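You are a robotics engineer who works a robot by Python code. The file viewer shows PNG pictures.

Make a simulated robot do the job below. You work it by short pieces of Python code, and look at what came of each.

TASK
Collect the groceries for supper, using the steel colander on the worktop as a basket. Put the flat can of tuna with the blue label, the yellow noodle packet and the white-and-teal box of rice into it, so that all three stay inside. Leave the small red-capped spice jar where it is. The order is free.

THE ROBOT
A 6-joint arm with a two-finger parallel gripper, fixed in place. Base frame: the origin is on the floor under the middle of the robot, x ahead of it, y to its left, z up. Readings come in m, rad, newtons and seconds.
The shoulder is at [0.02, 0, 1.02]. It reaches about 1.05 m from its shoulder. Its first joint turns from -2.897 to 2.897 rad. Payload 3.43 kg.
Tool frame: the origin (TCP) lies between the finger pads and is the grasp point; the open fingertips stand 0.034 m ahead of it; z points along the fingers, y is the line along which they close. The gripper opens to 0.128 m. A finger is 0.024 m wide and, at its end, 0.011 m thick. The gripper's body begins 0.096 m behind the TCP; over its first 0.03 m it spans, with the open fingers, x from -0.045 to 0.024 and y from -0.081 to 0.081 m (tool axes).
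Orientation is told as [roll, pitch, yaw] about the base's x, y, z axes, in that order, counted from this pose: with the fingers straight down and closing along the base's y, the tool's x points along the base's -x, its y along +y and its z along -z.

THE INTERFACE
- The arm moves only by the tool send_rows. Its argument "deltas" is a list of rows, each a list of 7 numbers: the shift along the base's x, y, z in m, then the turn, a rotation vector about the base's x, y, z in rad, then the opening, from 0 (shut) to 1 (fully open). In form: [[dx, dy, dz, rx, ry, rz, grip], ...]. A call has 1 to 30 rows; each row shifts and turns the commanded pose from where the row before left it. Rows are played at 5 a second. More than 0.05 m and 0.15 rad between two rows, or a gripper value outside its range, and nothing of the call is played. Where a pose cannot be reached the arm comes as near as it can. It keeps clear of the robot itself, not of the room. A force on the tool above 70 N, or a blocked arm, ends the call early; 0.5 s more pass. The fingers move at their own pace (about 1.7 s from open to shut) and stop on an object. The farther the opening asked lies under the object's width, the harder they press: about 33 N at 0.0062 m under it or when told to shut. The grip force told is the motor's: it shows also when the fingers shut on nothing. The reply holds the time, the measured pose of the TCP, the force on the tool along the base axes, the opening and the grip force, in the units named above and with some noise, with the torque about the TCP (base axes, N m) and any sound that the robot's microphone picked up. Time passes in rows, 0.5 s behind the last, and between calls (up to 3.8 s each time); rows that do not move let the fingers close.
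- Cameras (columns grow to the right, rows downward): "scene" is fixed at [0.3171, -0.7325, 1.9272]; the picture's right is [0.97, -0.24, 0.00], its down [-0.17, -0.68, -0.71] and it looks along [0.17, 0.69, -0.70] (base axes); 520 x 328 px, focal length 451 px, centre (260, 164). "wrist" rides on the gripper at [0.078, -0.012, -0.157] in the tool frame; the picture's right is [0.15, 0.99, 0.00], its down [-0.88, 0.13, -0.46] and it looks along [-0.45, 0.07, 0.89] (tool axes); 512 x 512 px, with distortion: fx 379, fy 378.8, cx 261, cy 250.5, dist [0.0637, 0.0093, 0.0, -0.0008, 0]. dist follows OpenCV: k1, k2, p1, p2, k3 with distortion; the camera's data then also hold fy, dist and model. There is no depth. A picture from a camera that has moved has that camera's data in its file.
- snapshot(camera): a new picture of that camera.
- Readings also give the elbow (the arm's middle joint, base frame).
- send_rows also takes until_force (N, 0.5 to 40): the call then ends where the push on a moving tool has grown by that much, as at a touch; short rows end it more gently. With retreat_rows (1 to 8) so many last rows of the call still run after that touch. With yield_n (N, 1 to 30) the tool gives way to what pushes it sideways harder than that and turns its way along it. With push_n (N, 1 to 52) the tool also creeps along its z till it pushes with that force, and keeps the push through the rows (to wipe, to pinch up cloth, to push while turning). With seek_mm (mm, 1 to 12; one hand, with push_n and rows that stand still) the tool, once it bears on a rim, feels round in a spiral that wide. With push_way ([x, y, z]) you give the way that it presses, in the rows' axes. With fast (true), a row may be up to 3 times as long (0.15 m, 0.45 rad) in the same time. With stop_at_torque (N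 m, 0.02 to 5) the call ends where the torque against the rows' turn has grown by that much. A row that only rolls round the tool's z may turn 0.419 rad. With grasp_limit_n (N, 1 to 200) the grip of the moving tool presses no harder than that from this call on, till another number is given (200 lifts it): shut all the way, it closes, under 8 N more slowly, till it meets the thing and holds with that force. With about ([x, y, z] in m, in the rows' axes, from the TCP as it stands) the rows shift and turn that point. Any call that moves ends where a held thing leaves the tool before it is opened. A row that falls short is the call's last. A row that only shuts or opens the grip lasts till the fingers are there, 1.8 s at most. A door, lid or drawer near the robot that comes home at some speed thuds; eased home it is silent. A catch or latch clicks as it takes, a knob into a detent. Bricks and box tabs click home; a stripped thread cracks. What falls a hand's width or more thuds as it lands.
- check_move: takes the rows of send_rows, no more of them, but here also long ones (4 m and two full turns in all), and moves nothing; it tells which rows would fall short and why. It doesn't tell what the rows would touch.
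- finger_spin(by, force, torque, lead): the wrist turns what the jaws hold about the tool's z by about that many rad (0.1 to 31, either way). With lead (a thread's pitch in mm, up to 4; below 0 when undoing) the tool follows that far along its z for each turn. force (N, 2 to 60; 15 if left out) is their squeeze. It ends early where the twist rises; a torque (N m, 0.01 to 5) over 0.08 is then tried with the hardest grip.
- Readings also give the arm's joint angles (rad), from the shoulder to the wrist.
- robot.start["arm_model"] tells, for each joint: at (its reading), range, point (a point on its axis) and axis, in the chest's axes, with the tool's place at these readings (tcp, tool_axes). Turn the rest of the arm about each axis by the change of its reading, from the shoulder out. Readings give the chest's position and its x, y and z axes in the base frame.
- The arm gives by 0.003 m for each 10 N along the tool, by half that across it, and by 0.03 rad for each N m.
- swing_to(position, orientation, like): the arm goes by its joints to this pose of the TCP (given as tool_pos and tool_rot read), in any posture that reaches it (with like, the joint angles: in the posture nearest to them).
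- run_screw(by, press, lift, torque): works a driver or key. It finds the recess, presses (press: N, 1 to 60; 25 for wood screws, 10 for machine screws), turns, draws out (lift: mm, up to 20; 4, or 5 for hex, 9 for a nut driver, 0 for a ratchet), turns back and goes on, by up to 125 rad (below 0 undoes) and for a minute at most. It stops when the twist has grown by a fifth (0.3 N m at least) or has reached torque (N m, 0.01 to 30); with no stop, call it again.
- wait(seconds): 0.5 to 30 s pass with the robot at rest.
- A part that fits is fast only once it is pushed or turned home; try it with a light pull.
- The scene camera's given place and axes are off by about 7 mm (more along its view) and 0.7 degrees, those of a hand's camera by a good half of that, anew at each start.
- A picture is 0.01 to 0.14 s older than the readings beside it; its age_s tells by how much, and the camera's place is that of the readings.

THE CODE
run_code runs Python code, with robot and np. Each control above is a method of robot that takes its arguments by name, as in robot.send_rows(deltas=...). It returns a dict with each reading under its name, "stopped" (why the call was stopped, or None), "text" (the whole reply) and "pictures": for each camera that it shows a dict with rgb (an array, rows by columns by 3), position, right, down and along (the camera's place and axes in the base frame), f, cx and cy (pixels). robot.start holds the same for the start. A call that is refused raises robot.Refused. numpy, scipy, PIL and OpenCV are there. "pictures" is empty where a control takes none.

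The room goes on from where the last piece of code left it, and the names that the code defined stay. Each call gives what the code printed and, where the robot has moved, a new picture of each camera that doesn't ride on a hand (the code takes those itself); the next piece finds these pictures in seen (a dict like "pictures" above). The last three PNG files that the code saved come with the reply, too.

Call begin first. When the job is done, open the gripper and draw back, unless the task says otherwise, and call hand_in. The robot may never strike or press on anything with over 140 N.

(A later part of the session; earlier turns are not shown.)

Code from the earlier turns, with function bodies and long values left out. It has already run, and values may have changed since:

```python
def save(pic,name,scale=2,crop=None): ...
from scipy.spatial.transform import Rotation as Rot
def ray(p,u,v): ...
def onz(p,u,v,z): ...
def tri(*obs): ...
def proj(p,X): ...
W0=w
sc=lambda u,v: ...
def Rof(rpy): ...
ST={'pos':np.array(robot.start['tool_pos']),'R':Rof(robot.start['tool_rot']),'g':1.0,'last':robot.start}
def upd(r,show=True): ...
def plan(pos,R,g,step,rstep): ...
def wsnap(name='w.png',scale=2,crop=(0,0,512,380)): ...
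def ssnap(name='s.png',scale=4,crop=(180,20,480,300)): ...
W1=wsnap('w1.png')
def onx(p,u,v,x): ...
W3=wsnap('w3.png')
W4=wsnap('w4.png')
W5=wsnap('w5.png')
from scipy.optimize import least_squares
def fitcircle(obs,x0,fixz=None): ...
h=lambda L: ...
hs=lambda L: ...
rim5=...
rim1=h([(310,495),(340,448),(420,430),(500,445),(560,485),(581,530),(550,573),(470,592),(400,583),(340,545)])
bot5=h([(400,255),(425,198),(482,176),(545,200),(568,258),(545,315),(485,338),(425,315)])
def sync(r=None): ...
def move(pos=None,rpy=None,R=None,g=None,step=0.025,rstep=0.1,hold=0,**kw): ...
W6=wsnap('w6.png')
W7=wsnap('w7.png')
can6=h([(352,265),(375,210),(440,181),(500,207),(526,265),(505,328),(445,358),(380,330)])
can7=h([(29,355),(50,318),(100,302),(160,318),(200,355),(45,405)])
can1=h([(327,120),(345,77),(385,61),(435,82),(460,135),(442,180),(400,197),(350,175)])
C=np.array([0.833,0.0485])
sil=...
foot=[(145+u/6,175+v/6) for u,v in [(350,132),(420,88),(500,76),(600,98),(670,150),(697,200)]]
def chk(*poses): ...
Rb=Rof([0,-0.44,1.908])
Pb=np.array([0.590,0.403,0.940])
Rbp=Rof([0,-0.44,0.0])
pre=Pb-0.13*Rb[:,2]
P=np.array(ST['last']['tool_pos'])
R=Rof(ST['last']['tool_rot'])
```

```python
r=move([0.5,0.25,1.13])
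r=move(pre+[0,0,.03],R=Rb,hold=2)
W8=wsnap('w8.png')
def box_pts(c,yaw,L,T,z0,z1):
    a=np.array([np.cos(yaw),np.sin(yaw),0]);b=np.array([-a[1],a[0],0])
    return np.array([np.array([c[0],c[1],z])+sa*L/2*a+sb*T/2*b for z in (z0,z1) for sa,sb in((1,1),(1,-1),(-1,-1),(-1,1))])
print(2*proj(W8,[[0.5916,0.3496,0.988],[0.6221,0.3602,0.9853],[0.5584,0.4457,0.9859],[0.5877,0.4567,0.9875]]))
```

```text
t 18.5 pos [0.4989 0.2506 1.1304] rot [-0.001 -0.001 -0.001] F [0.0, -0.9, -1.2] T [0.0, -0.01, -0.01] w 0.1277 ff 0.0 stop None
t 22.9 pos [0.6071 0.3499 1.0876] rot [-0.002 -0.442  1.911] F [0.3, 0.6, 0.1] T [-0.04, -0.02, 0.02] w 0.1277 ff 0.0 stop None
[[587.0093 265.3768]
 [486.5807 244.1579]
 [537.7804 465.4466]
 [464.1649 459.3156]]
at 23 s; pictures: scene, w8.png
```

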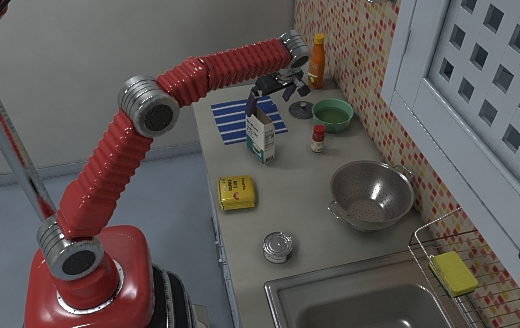

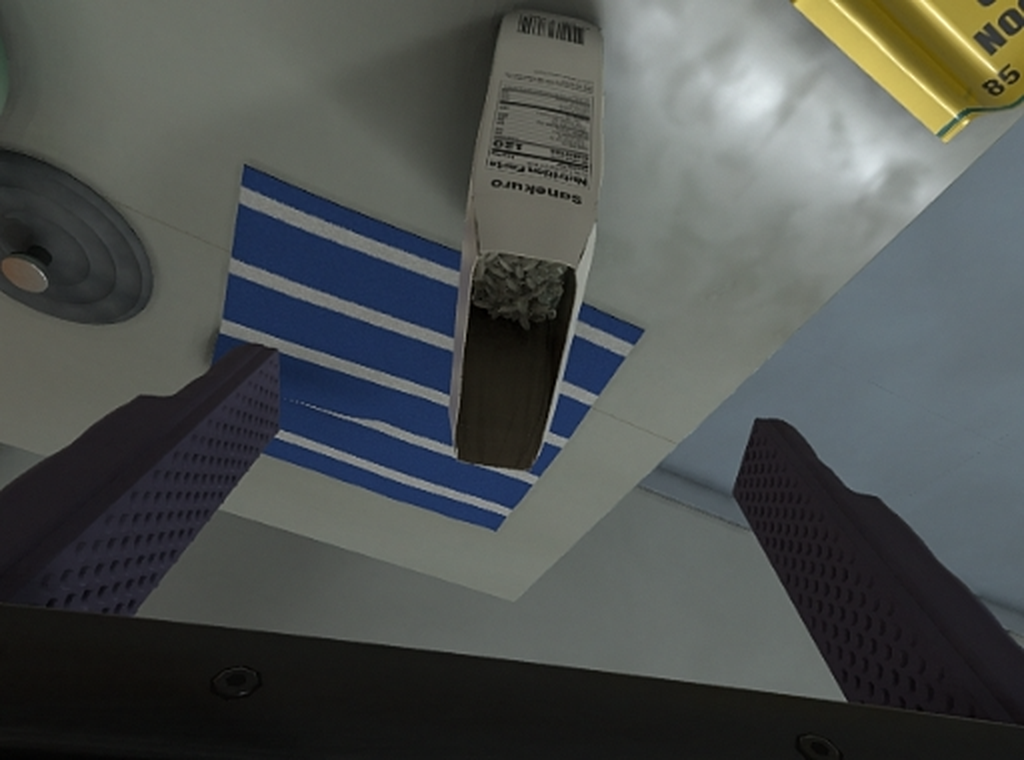

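```python
def corr(p,x):
    q=dict(p);M=np.stack([p['right'],p['down'],p['along']],1)
    M2=M@Rot.from_rotvec(x[3:6]).as_matrix()
    q['position']=np.array(p['position'])+M@x[:3];q['right'],q['down'],q['along']=M2.T
    return q
OBS={
'cloth1':[(W3,695,412),(W4,799,350),(W8,245,164)],
'cloth2':[(W3,772,46),(W0,677,463),(W8,645,329)],
'cloth3':[(W0,987,490),(W8,497,531)],
'btnr':[(W3,553,268),(W4,691,134),(W1,947,421),(W8,577,265)],
'btfr':[(W3,562,329),(W4,694,224),(W1,936,452),(W8,479,254)],
'btnl':[(W3,757,226),(W4,974,69),(W8,530,469)],
'btfl':[(W3,762,292),(W4,966,163),(W8,458,460)],
'nlogo':[(W7,537,295),(W6,906,164),(W1,757,54),(W0,317,414)],
'nnr':[(W7,491,167),(W6,874,15),(W0,279,328)],
'nfr':[(W7,449,364),(W6,776,256),(W1,664,115),(W3,250,26)],
'nfl':[(W7,689,423),(W1,864,168),(W3,478,97),(W0,446,498),(W8,792,3)],
'nnl':[(W7,759,237),(W0,475,375),(W8,945,142)],
'jar':[(W3,530,536),(W4,612,492)],
'lidknob':[(W4,918,509),(W8,24,273)],
}
keys=list(OBS);X0=np.array([tri(*[(p,u/2,v/2) for p,u,v in OBS[k]])[0] for k in keys])
P7=np.array([0.4584,0.1902,1.0793]);R7=Rof([-0.002,-0.003,-0.001])
FT=[P7+R7@np.array(a) for a in [(0.012,-.064,.034),(-0.012,-.064,.034),(0.012,.064,.034),(-0.012,.064,.034)]]
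FO=np.array([(278,349),(279,431),(756,419),(734,492)])/2
def res(x):
    out=[x[:3]/0.004,x[3:6]/0.007];X=x[6:].reshape(-1,3)
    for k,Xk in zip(keys,X):
        for p,u,v in OBS[k]: out.append((proj(corr(p,x),Xk)[0]-[u/2-.25,v/2-.25])/1.2)
    out.append(((proj(corr(W7,x),FT)-FO+.25)/2).ravel())
    return np.concatenate(out)
s=least_squares(res,np.r_[np.zeros(6),X0.ravel()],loss='soft_l1')
CAL=s.x[:6];print(CAL,np.sqrt(np.mean(s.fun**2)))
for k,X in zip(keys,s.x[6:].reshape(-1,3)):print(k,X)
print(s.fun[-8:]*2)
cw=lambda p:corr(p,CAL)
print('rim',fitcircle([(cw(W5),rim5),(cw(W1),rim1)],[.83,.05,.95,.11])[0])
print('bot',fitcircle([(cw(W5),bot5)],[.83,.05,.84,.05],fixz=.837)[0])
print('foot',fitcircle([(cw(W1),foot)],[.83,.05,.82,.05],fixz=.82)[0])
print('can',fitcircle([(cw(W6),can6),(cw(W7),can7),(cw(W1),can1)],[.55,0,.86,.04])[0])
```

```text
[ 0.0021  0.0033 -0.0046 -0.0002 -0.0005 -0.0043] 0.5680726475406548
cloth1 [0.7199 0.4952 0.8131]
cloth2 [0.4744 0.4753 0.8179]
cloth3 [0.4617 0.718  0.8209]
btnr [0.5919 0.3519 0.9885]
btfr [0.6219 0.3623 0.9899]
btnl [0.5586 0.4474 0.9905]
btfl [0.5878 0.459  0.9903]
nlogo [0.4632 0.1985 0.8524]
nnr [0.4092 0.1682 0.8368]
nfr [0.5116 0.1582 0.8344]
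nfl [0.5263 0.2971 0.833 ]
nnl [0.4235 0.3079 0.8307]
jar [0.7936 0.372  0.9142]
lidknob [0.8135 0.6057 0.844 ]
[ 2.0848 -0.858   1.5604  0.4513 -0.2564 -1.509  -1.3762  0.7946]
rim [0.833  0.0499 0.9467 0.1183]
bot [0.8349 0.0506 0.84   0.0534]
foot [0.8365 0.0487 0.7841 0.0606]
can [ 0.5417 -0.0095  0.8548  0.0426]
at 23 s; pictures: none, as the robot has not moved
```

```python
Pb=np.array([0.590,0.405,0.938])
r=move(Pb-0.11*Rb[:,2],g=0.72,hold=3)
r=move(Pb,step=0.012,until_force=5)
r=robot.wait(seconds=1.0);upd(r);print([l for l in r['text'].split('\n') if 'mean' in l])
W9=wsnap('w9.png'); S=ssnap()
```

```text
t 24.2 pos [0.6054 0.3594 1.0383] rot [-0.002 -0.441  1.908] F [-0.1, 0.7, -0.3] T [-0.03, -0.01, -0.01] w 0.0923 ff 0.0 stop None
t 29.1 pos [0.5882 0.4046 0.9377] rot [ 0.    -0.441  1.908] F [-0.3, 0.3, 0.2] T [0.02, -0.04, 0.02] w 0.0923 ff 0.1 stop None
t 30.1 pos [0.5882 0.4045 0.938 ] rot [ 0.    -0.441  1.908] F [0.2, -1.1, 0.1] T [0.05, 0.0, 0.01] w 0.0923 ff 0.1 stop None
['mean force: [0.19, -0.09, -0.03]']
at 30 s; pictures: scene, w9.png, s.png
```

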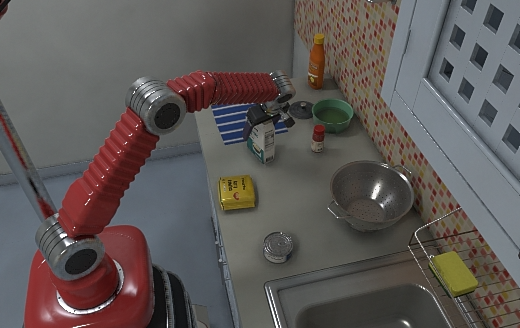

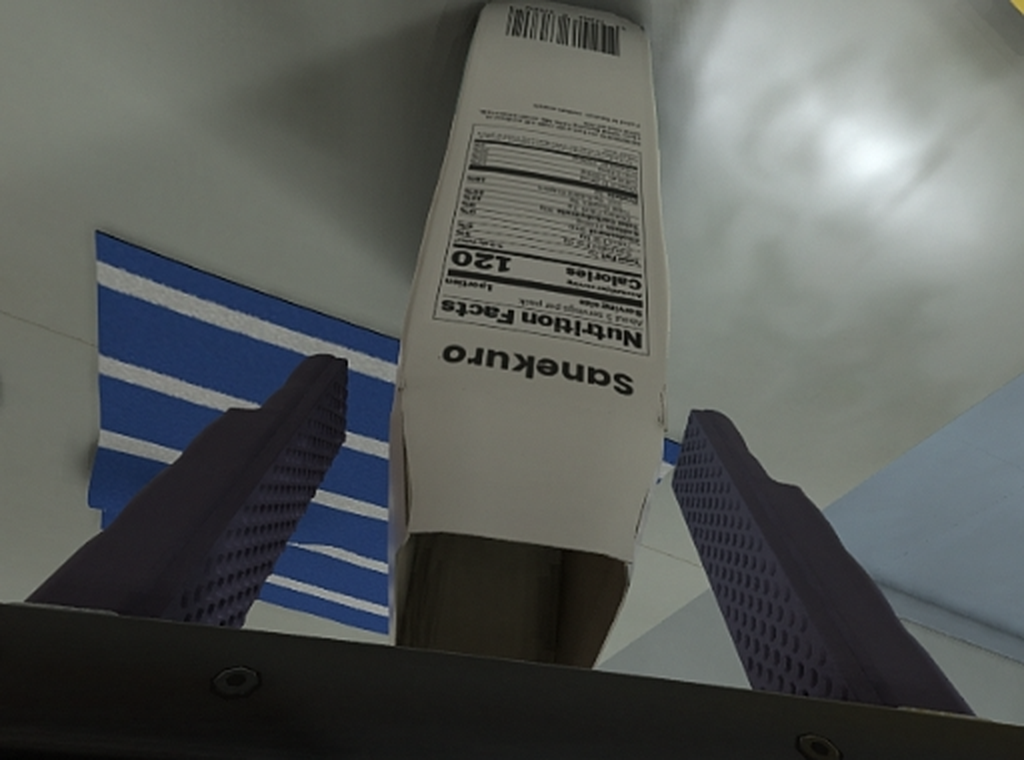

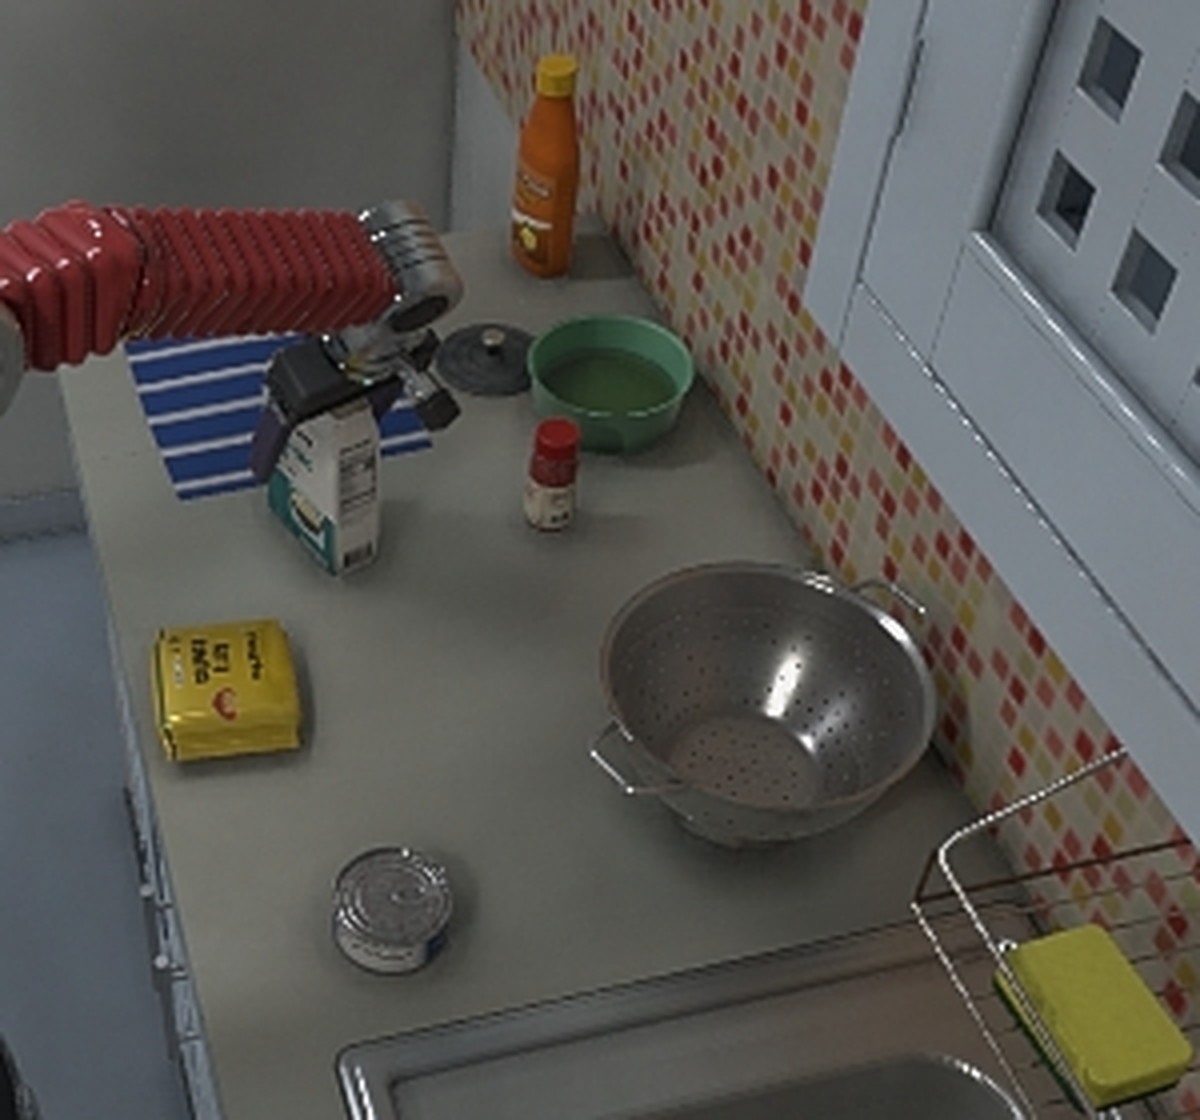

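```python
P=np.array(ST['last']['tool_pos']);R=Rof(ST['last']['tool_rot'])
ys=[]
for u,v,z in [(410,533,.99),(634,562,.99),(402,388,.967),(664,400,.967),(484,6,.825),(644,28,.825)]:
    X=onz(cw(W9),u/2,v/2,z);t=R.T@(X-P);print(X,t);ys.append(t[1])
dy=np.mean(ys[:4]);print('dy',dy)
r=move(ST['pos']+np.clip(dy,-.004,.004)*ST['R'][:,1],hold=1)
r=move(g=0.45,hold=1)
r=move(g=0.0,hold=4,grasp_limit_n=12)
Pg=np.array(r['tool_pos'])
r=move(ST['pos']+[0,0,0.02],step=0.005)
r=robot.wait(seconds=1.5);upd(r);print([l for l in r['text'].split('\n') if 'mean' in l])
W10=wsnap('w10.png')
```

```text
[0.6221 0.3634 0.99  ] [ 0.023  -0.0184 -0.0684]
[0.5918 0.3526 0.99  ] [ 0.0232  0.0138 -0.0684]
[0.6284 0.3602 0.967 ] [ 0.0374 -0.0233 -0.0497]
[0.5929 0.342  0.967 ] [ 0.0423  0.0163 -0.0521]
[0.6294 0.3607 0.825 ] [ 0.0979 -0.0244  0.0787]
[0.59   0.3452 0.825 ] [0.0994 0.018  0.078 ]
dy -0.0029111730337773537
t 30.6 pos [0.591  0.4071 0.9371] rot [ 0.    -0.441  1.908] F [-0.2, 1.1, -0.2] T [0.0, -0.01, 0.01] w 0.0923 ff 0.0 stop None
t 31.8 pos [0.5932 0.4055 0.9363] rot [ 0.    -0.441  1.908] F [-0.1, 0.0, -0.6] T [0.02, -0.01, -0.05] w 0.0578 ff 0.1 stop None
t 34.2 pos [0.5917 0.4057 0.9367] rot [ 0.005 -0.441  1.907] F [-1.2, 0.9, 2.7] T [-0.05, 0.04, -0.06] w 0.0474 ff 10.2 stop None
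t 35.6 pos [0.592  0.4048 0.9569] rot [ 0.003 -0.441  1.907] F [0.1, -0.4, -3.1] T [0.01, -0.01, 0.03] w 0.0477 ff 10.4 stop None
t 37.1 pos [0.5919 0.4048 0.9565] rot [ 0.003 -0.441  1.907] F [-0.2, 0.5, -4.1] T [0.0, 0.0, 0.01] w 0.0477 ff 9.9 stop None
['mean force: [-0.07, -0.11, -3.48]']
at 37 s; pictures: scene, w10.png
```

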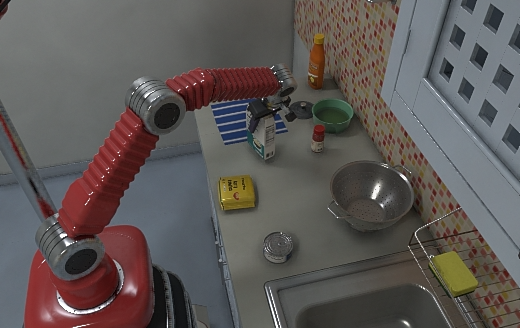

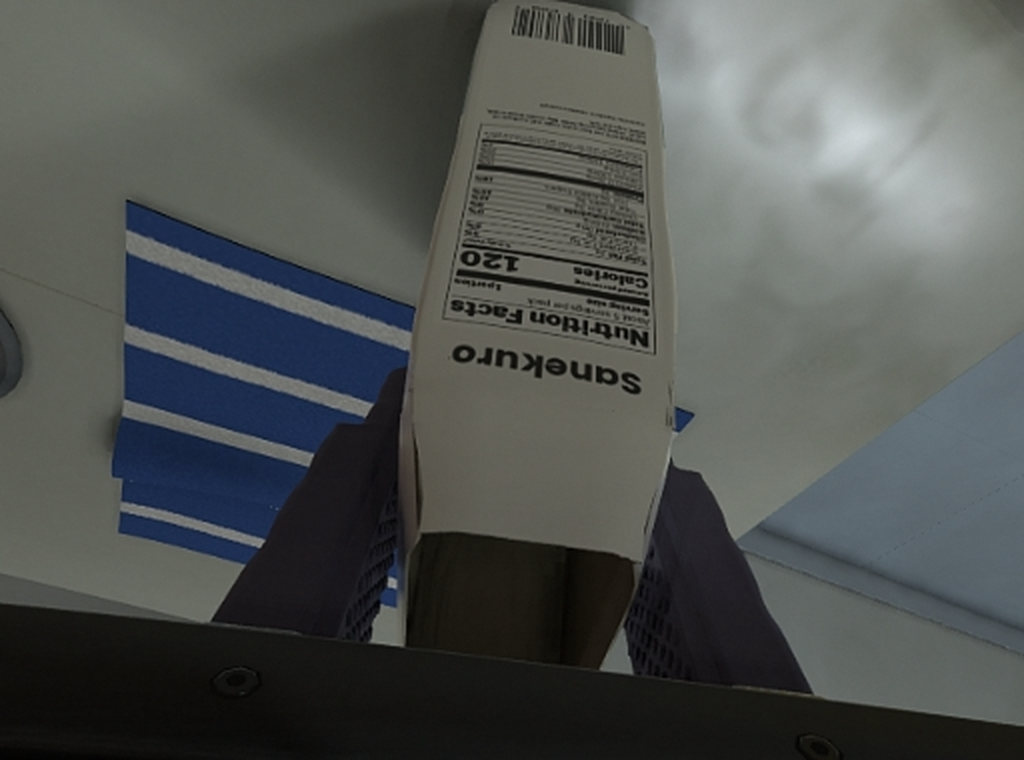

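```python
r=move(hold=2,grasp_limit_n=15)
r=move([0.592,0.405,1.095],step=0.015)
r=move([0.70,0.20,1.095],rpy=[0,-.44,.9],step=0.015,rstep=0.06)
r=move([0.834,0.050,1.095],R=Rbp,step=0.015,rstep=0.06,hold=3)
W11=wsnap('w11.png');S=ssnap()
```

```text
t 38.3 pos [0.5915 0.4046 0.9572] rot [ 0.003 -0.443  1.907] F [-0.9, 1.1, -4.5] T [0.0, -0.01, -0.01] w 0.0476 ff 12.8 stop None
t 40.9 pos [0.5897 0.4052 1.097 ] rot [ 0.004 -0.441  1.903] F [-0.1, -0.5, -3.3] T [-0.02, 0.02, -0.01] w 0.0476 ff 12.8 stop None
t 44.7 pos [0.6995 0.1984 1.0942] rot [-0.004 -0.439  0.898] F [-0.6, -1.3, -4.0] T [0.0, -0.03, 0.01] w 0.0476 ff 12.9 stop None
t 48.5 pos [0.833  0.0477 1.0934] rot [-0.003 -0.443 -0.003] F [0.0, 0.6, -3.4] T [-0.02, -0.01, 0.04] w 0.0476 ff 12.1 stop None
at 49 s; pictures: scene, w11.png, s.png
```

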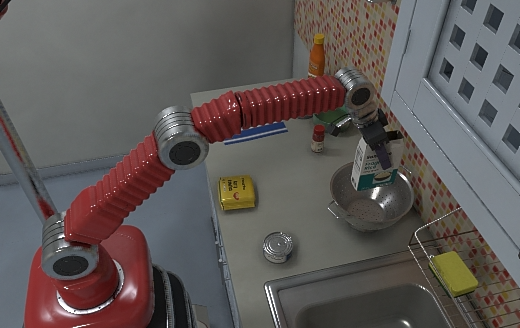

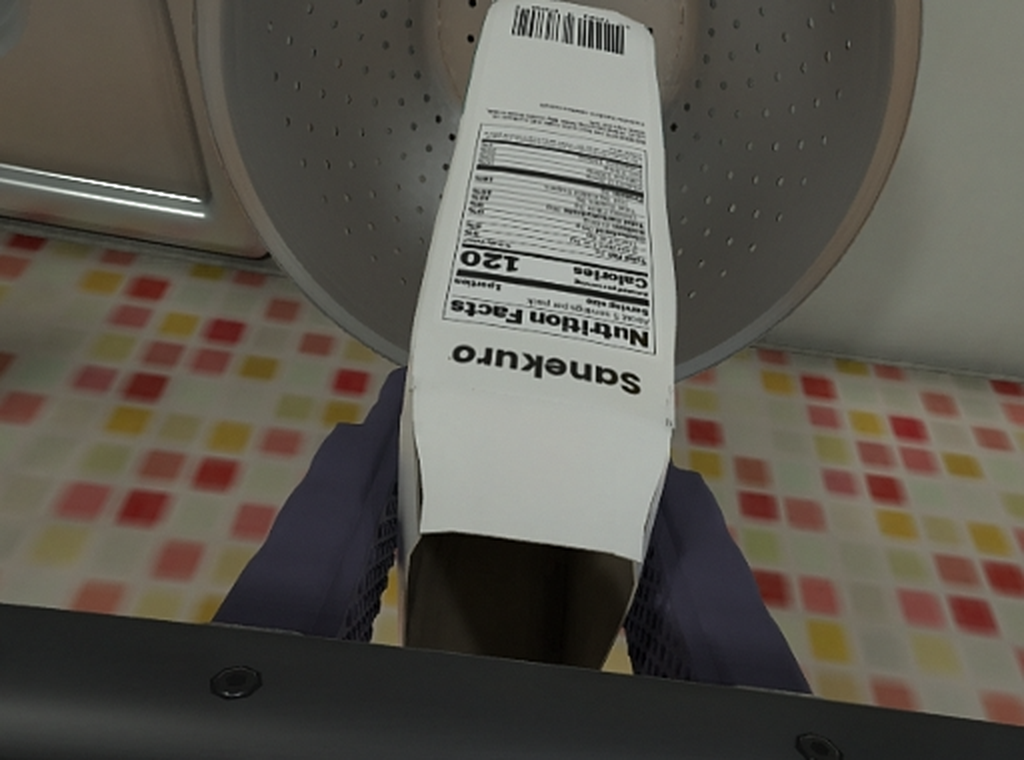

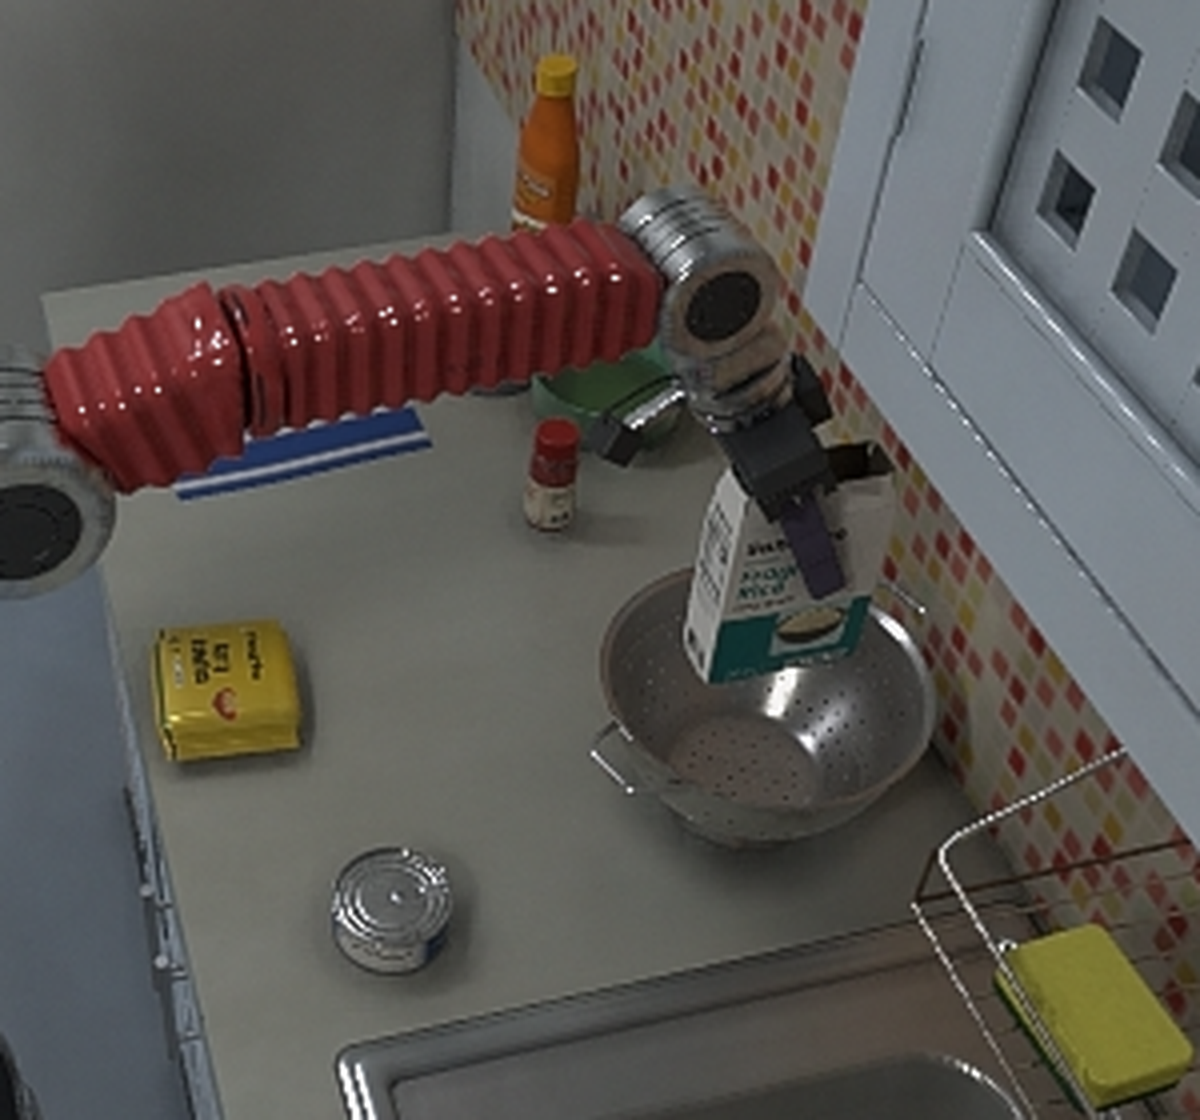

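```python
rim11=h([(197,10),(210,120),(260,235),(330,316),(400,363),(690,376),(780,322),(860,225),(910,100),(921,20)])
print('rim',fitcircle([(cw(W5),rim5),(cw(W1),rim1),(cw(W11),rim11)],[.83,.05,.95,.11])[0])
print('rim11',fitcircle([(cw(W11),rim11)],[.83,.05,.95,.11],fixz=.945)[0])
r=move([0.8345,0.051,0.99],step=0.012,until_force=4)
def mean(sec=1.0):
    r=robot.wait(seconds=sec);upd(r);print([l for l in r['text'].split('\n') if 'mean' in l]);return r
if not r['stopped']:
    r=move([0.8345,0.051,0.950],step=0.002,until_force=2.5)
r=mean()
W12=wsnap('w12.png');S=ssnap()
```

```text
rim [0.8344 0.0491 0.9456 0.1186]
rim11 [0.8365 0.0483 0.95   0.1181]
t 53.1 pos [0.8315 0.0501 0.9878] rot [-0.002 -0.443 -0.003] F [-0.8, -0.5, -4.2] T [0.02, 0.02, 0.02] w 0.0476 ff 12.7 stop None
t 56.2 pos [0.8328 0.0506 0.9682] rot [-0.004 -0.445 -0.002] F [1.8, -1.3, -0.9] T [-0.02, -0.01, 0.05] w 0.0476 ff 13.2 stop stopped in row 13: the force on the tool changed by as much as was asked; the commanded pose now lies on the row's line, as far along as the tool got
NOT AT AIM
t 57.2 pos [0.8328 0.0505 0.9682] rot [-0.004 -0.445 -0.002] F [2.6, -1.5, -0.4] T [-0.04, -0.06, 0.01] w 0.0476 ff 12.2 stop None
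['mean force: [1.87, -1.18, -0.6]']
at 57 s; pictures: scene, w12.png, s.png
```

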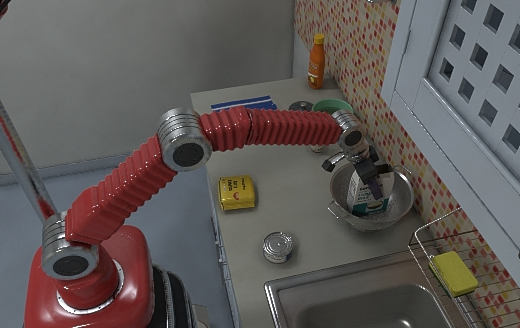

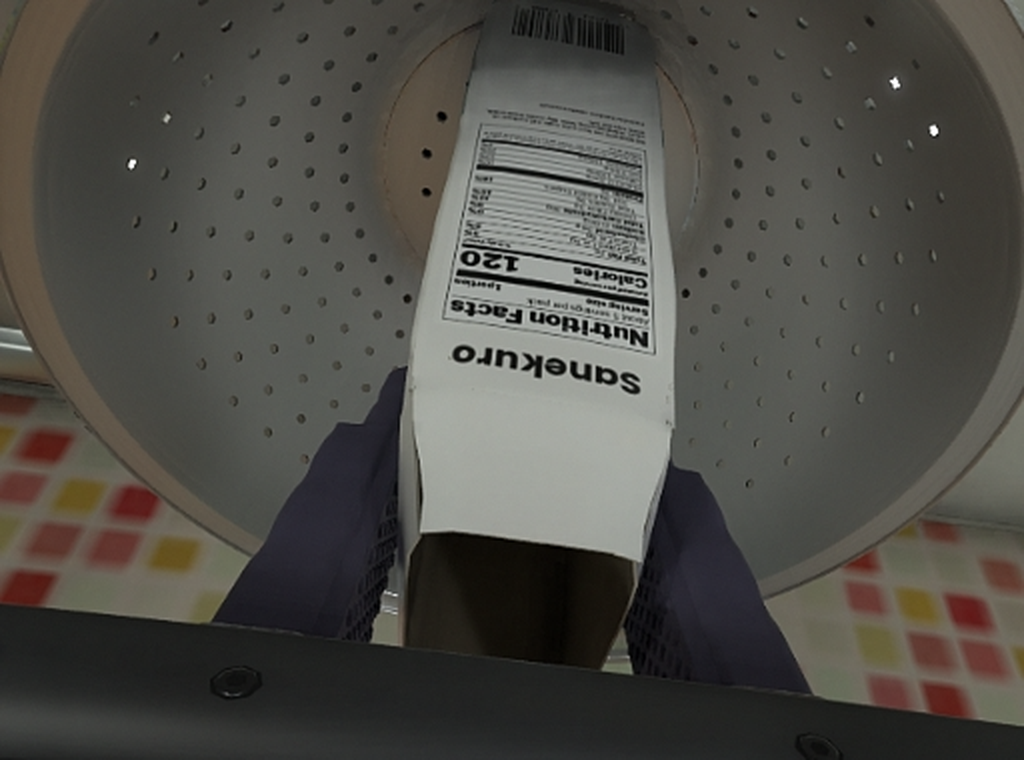

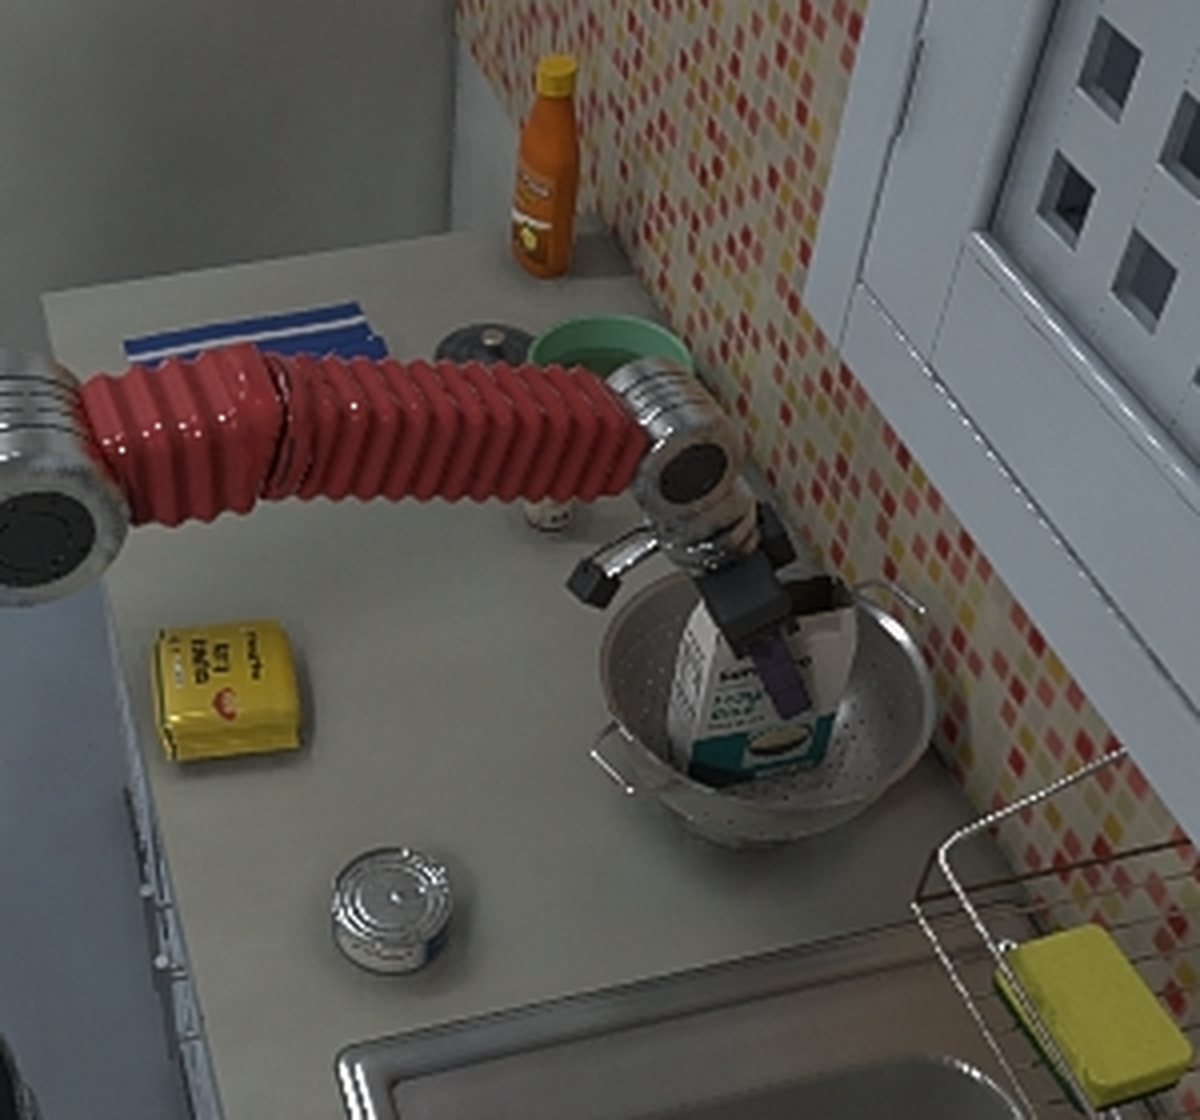

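```python
def mforce(r):
    l=[l for l in r['text'].split('\n') if l.startswith('mean force')][0]
    return np.array(eval(l.split(':')[1]))
r=move(ST['pos']+[0.003,-0.0015,0],step=0.002)
r=mean(0.8)
r=move(ST['pos']+[0,0,-0.008],step=0.001,until_force=2.5)
r=mean(0.8)
```

```text
t 57.8 pos [0.8345 0.0483 0.9667] rot [-0.002 -0.442 -0.003] F [-0.4, -0.3, -3.6] T [-0.02, 0.01, -0.01] w 0.0476 ff 13.2 stop None
t 58.6 pos [0.8346 0.0484 0.9672] rot [-0.002 -0.443 -0.003] F [-0.4, 0.0, -3.8] T [-0.03, 0.01, -0.03] w 0.0476 ff 12.1 stop None
['mean force: [0.09, 0.01, -3.71]']
t 60.2 pos [0.8376 0.049  0.9645] rot [-0.005 -0.446 -0.003] F [1.7, 0.2, -1.2] T [0.0, -0.06, -0.03] w 0.0476 ff 12.4 stop stopped in row 6: the force on the tool changed by as much as was asked; the commanded pose now lies on the row's line, as far along as the tool got
NOT AT AIM
t 61.0 pos [0.8375 0.0486 0.9645] rot [ 0.    -0.445 -0.005] F [1.3, 0.6, 0.8] T [0.13, -0.11, -0.03] w 0.0476 ff 12.8 stop None
['mean force: [1.6, 0.91, -0.3]']
at 61 s; pictures: scene
```

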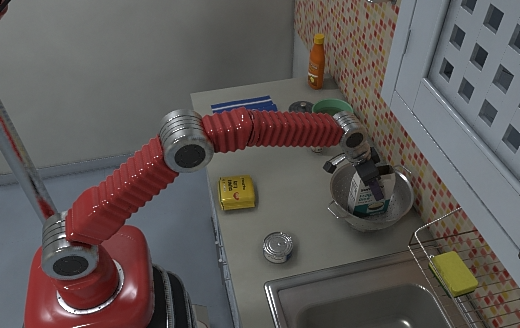

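```python
r=move(ST['pos']+[0.002,0.0007,0],step=0.002)
r=mean(0.8)
if mforce(r)[2]<-2:
    r=move(ST['pos']+[0,0,-0.006],step=0.001,until_force=2.5)
    r=mean(0.8)
W13=wsnap('w13.png')
```

```text
t 61.9 pos [0.8379 0.0488 0.9645] rot [-0.001 -0.442 -0.003] F [-0.2, 1.6, -1.7] T [0.05, 0.07, -0.01] w 0.0476 ff 12.6 stop None
t 62.7 pos [0.838  0.0488 0.9646] rot [-0.002 -0.441 -0.003] F [-1.1, 0.0, -1.8] T [0.02, 0.07, -0.01] w 0.0476 ff 12.6 stop None
['mean force: [-0.83, 0.4, -2.36]']
t 63.8 pos [0.838  0.049  0.9645] rot [-0.003 -0.442 -0.005] F [-2.0, 0.6, -0.4] T [-0.02, 0.09, -0.02] w 0.0476 ff 12.7 stop stopped in row 3: the force on the tool changed by as much as was asked; the commanded pose now lies on the row's line, as far along as the tool got
NOT AT AIM
t 64.6 pos [0.838  0.049  0.9645] rot [-0.003 -0.442 -0.005] F [-1.8, 1.6, -1.4] T [0.01, 0.08, -0.02] w 0.0476 ff 12.5 stop None
['mean force: [-1.77, 0.42, -0.6]']
at 65 s; pictures: scene, w13.png
```

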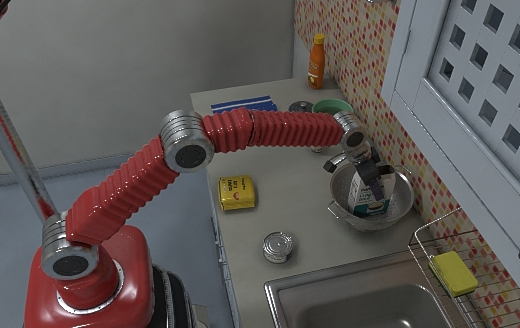

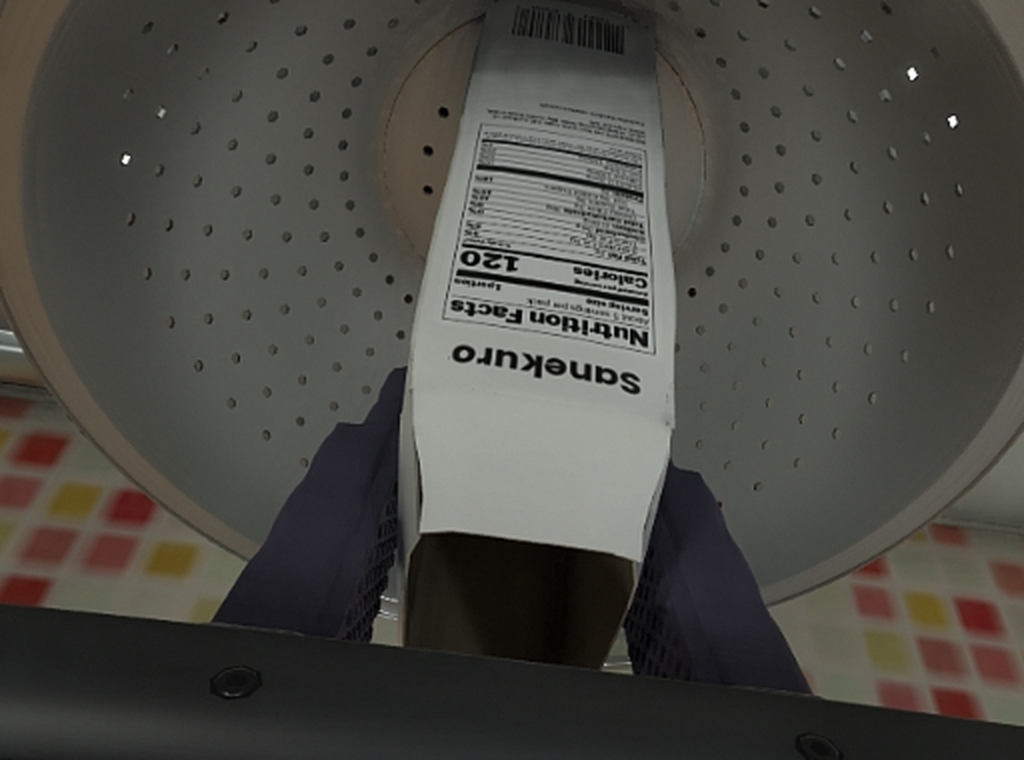

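```python
r=move(g=0.44,hold=3)
r=mean(1.0)
W14=wsnap('w14.png')
```

```text
t 66.0 pos [0.8383 0.0484 0.9645] rot [-0.003 -0.442 -0.005] F [0.1, -0.2, 0.3] T [0.02, 0.0, 0.01] w 0.0563 ff 0.1 stop None
t 67.0 pos [0.8383 0.0483 0.9645] rot [-0.003 -0.442 -0.005] F [0.5, 0.0, 1.0] T [-0.06, -0.03, 0.01] w 0.0563 ff 0.0 stop None
['mean force: [0.01, -0.08, -0.02]']
at 67 s; pictures: scene, w14.png
```

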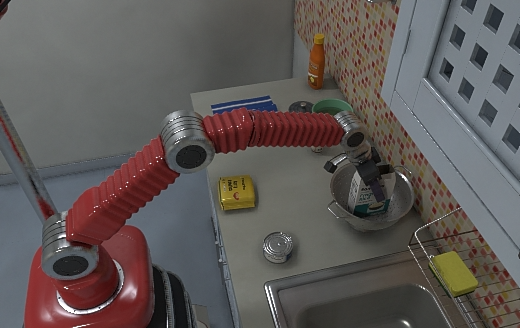

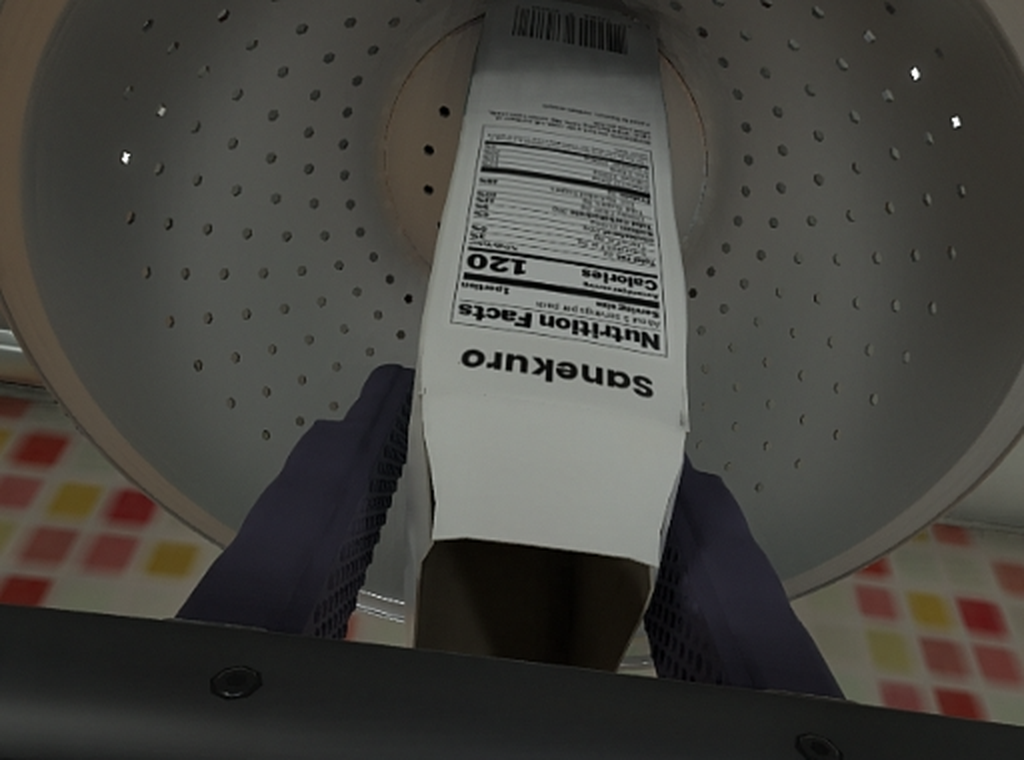

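```python
r=move(g=0.65,hold=3)
r=mean(1.0)
W15=wsnap('w15.png')
r=move(ST['pos']-0.12*ST['R'][:,2],step=0.012,until_force=4)
r=move([0.74,0.05,1.13],[0,-0.25,0],g=1,hold=2)
W16=wsnap('w16.png');S=ssnap()
```

```text
t 68.6 pos [0.8388 0.0484 0.9646] rot [-0.003 -0.439 -0.005] F [0.4, -0.6, -0.8] T [0.02, 0.0, -0.02] w 0.0831 ff 0.1 stop None
t 69.6 pos [0.8391 0.0477 0.9633] rot [-0.003 -0.439 -0.005] F [0.5, 0.2, 0.0] T [-0.02, -0.03, 0.03] w 0.0831 ff 0.1 stop None
['mean force: [0.01, 0.02, 0.1]']
t 74.8 pos [0.7876 0.0526 1.0721] rot [-0.004 -0.441 -0.006] F [0.4, 0.1, -0.5] T [0.01, 0.0, 0.01] w 0.0831 ff 0.0 stop None
t 76.1 pos [0.7396 0.0505 1.1304] rot [ 0.006 -0.252  0.001] F [-0.6, 0.0, -0.6] T [-0.02, -0.01, -0.01] w 0.128 ff 0.1 stop None
at 76 s; pictures: scene, w15.png, w16.png, s.png
```

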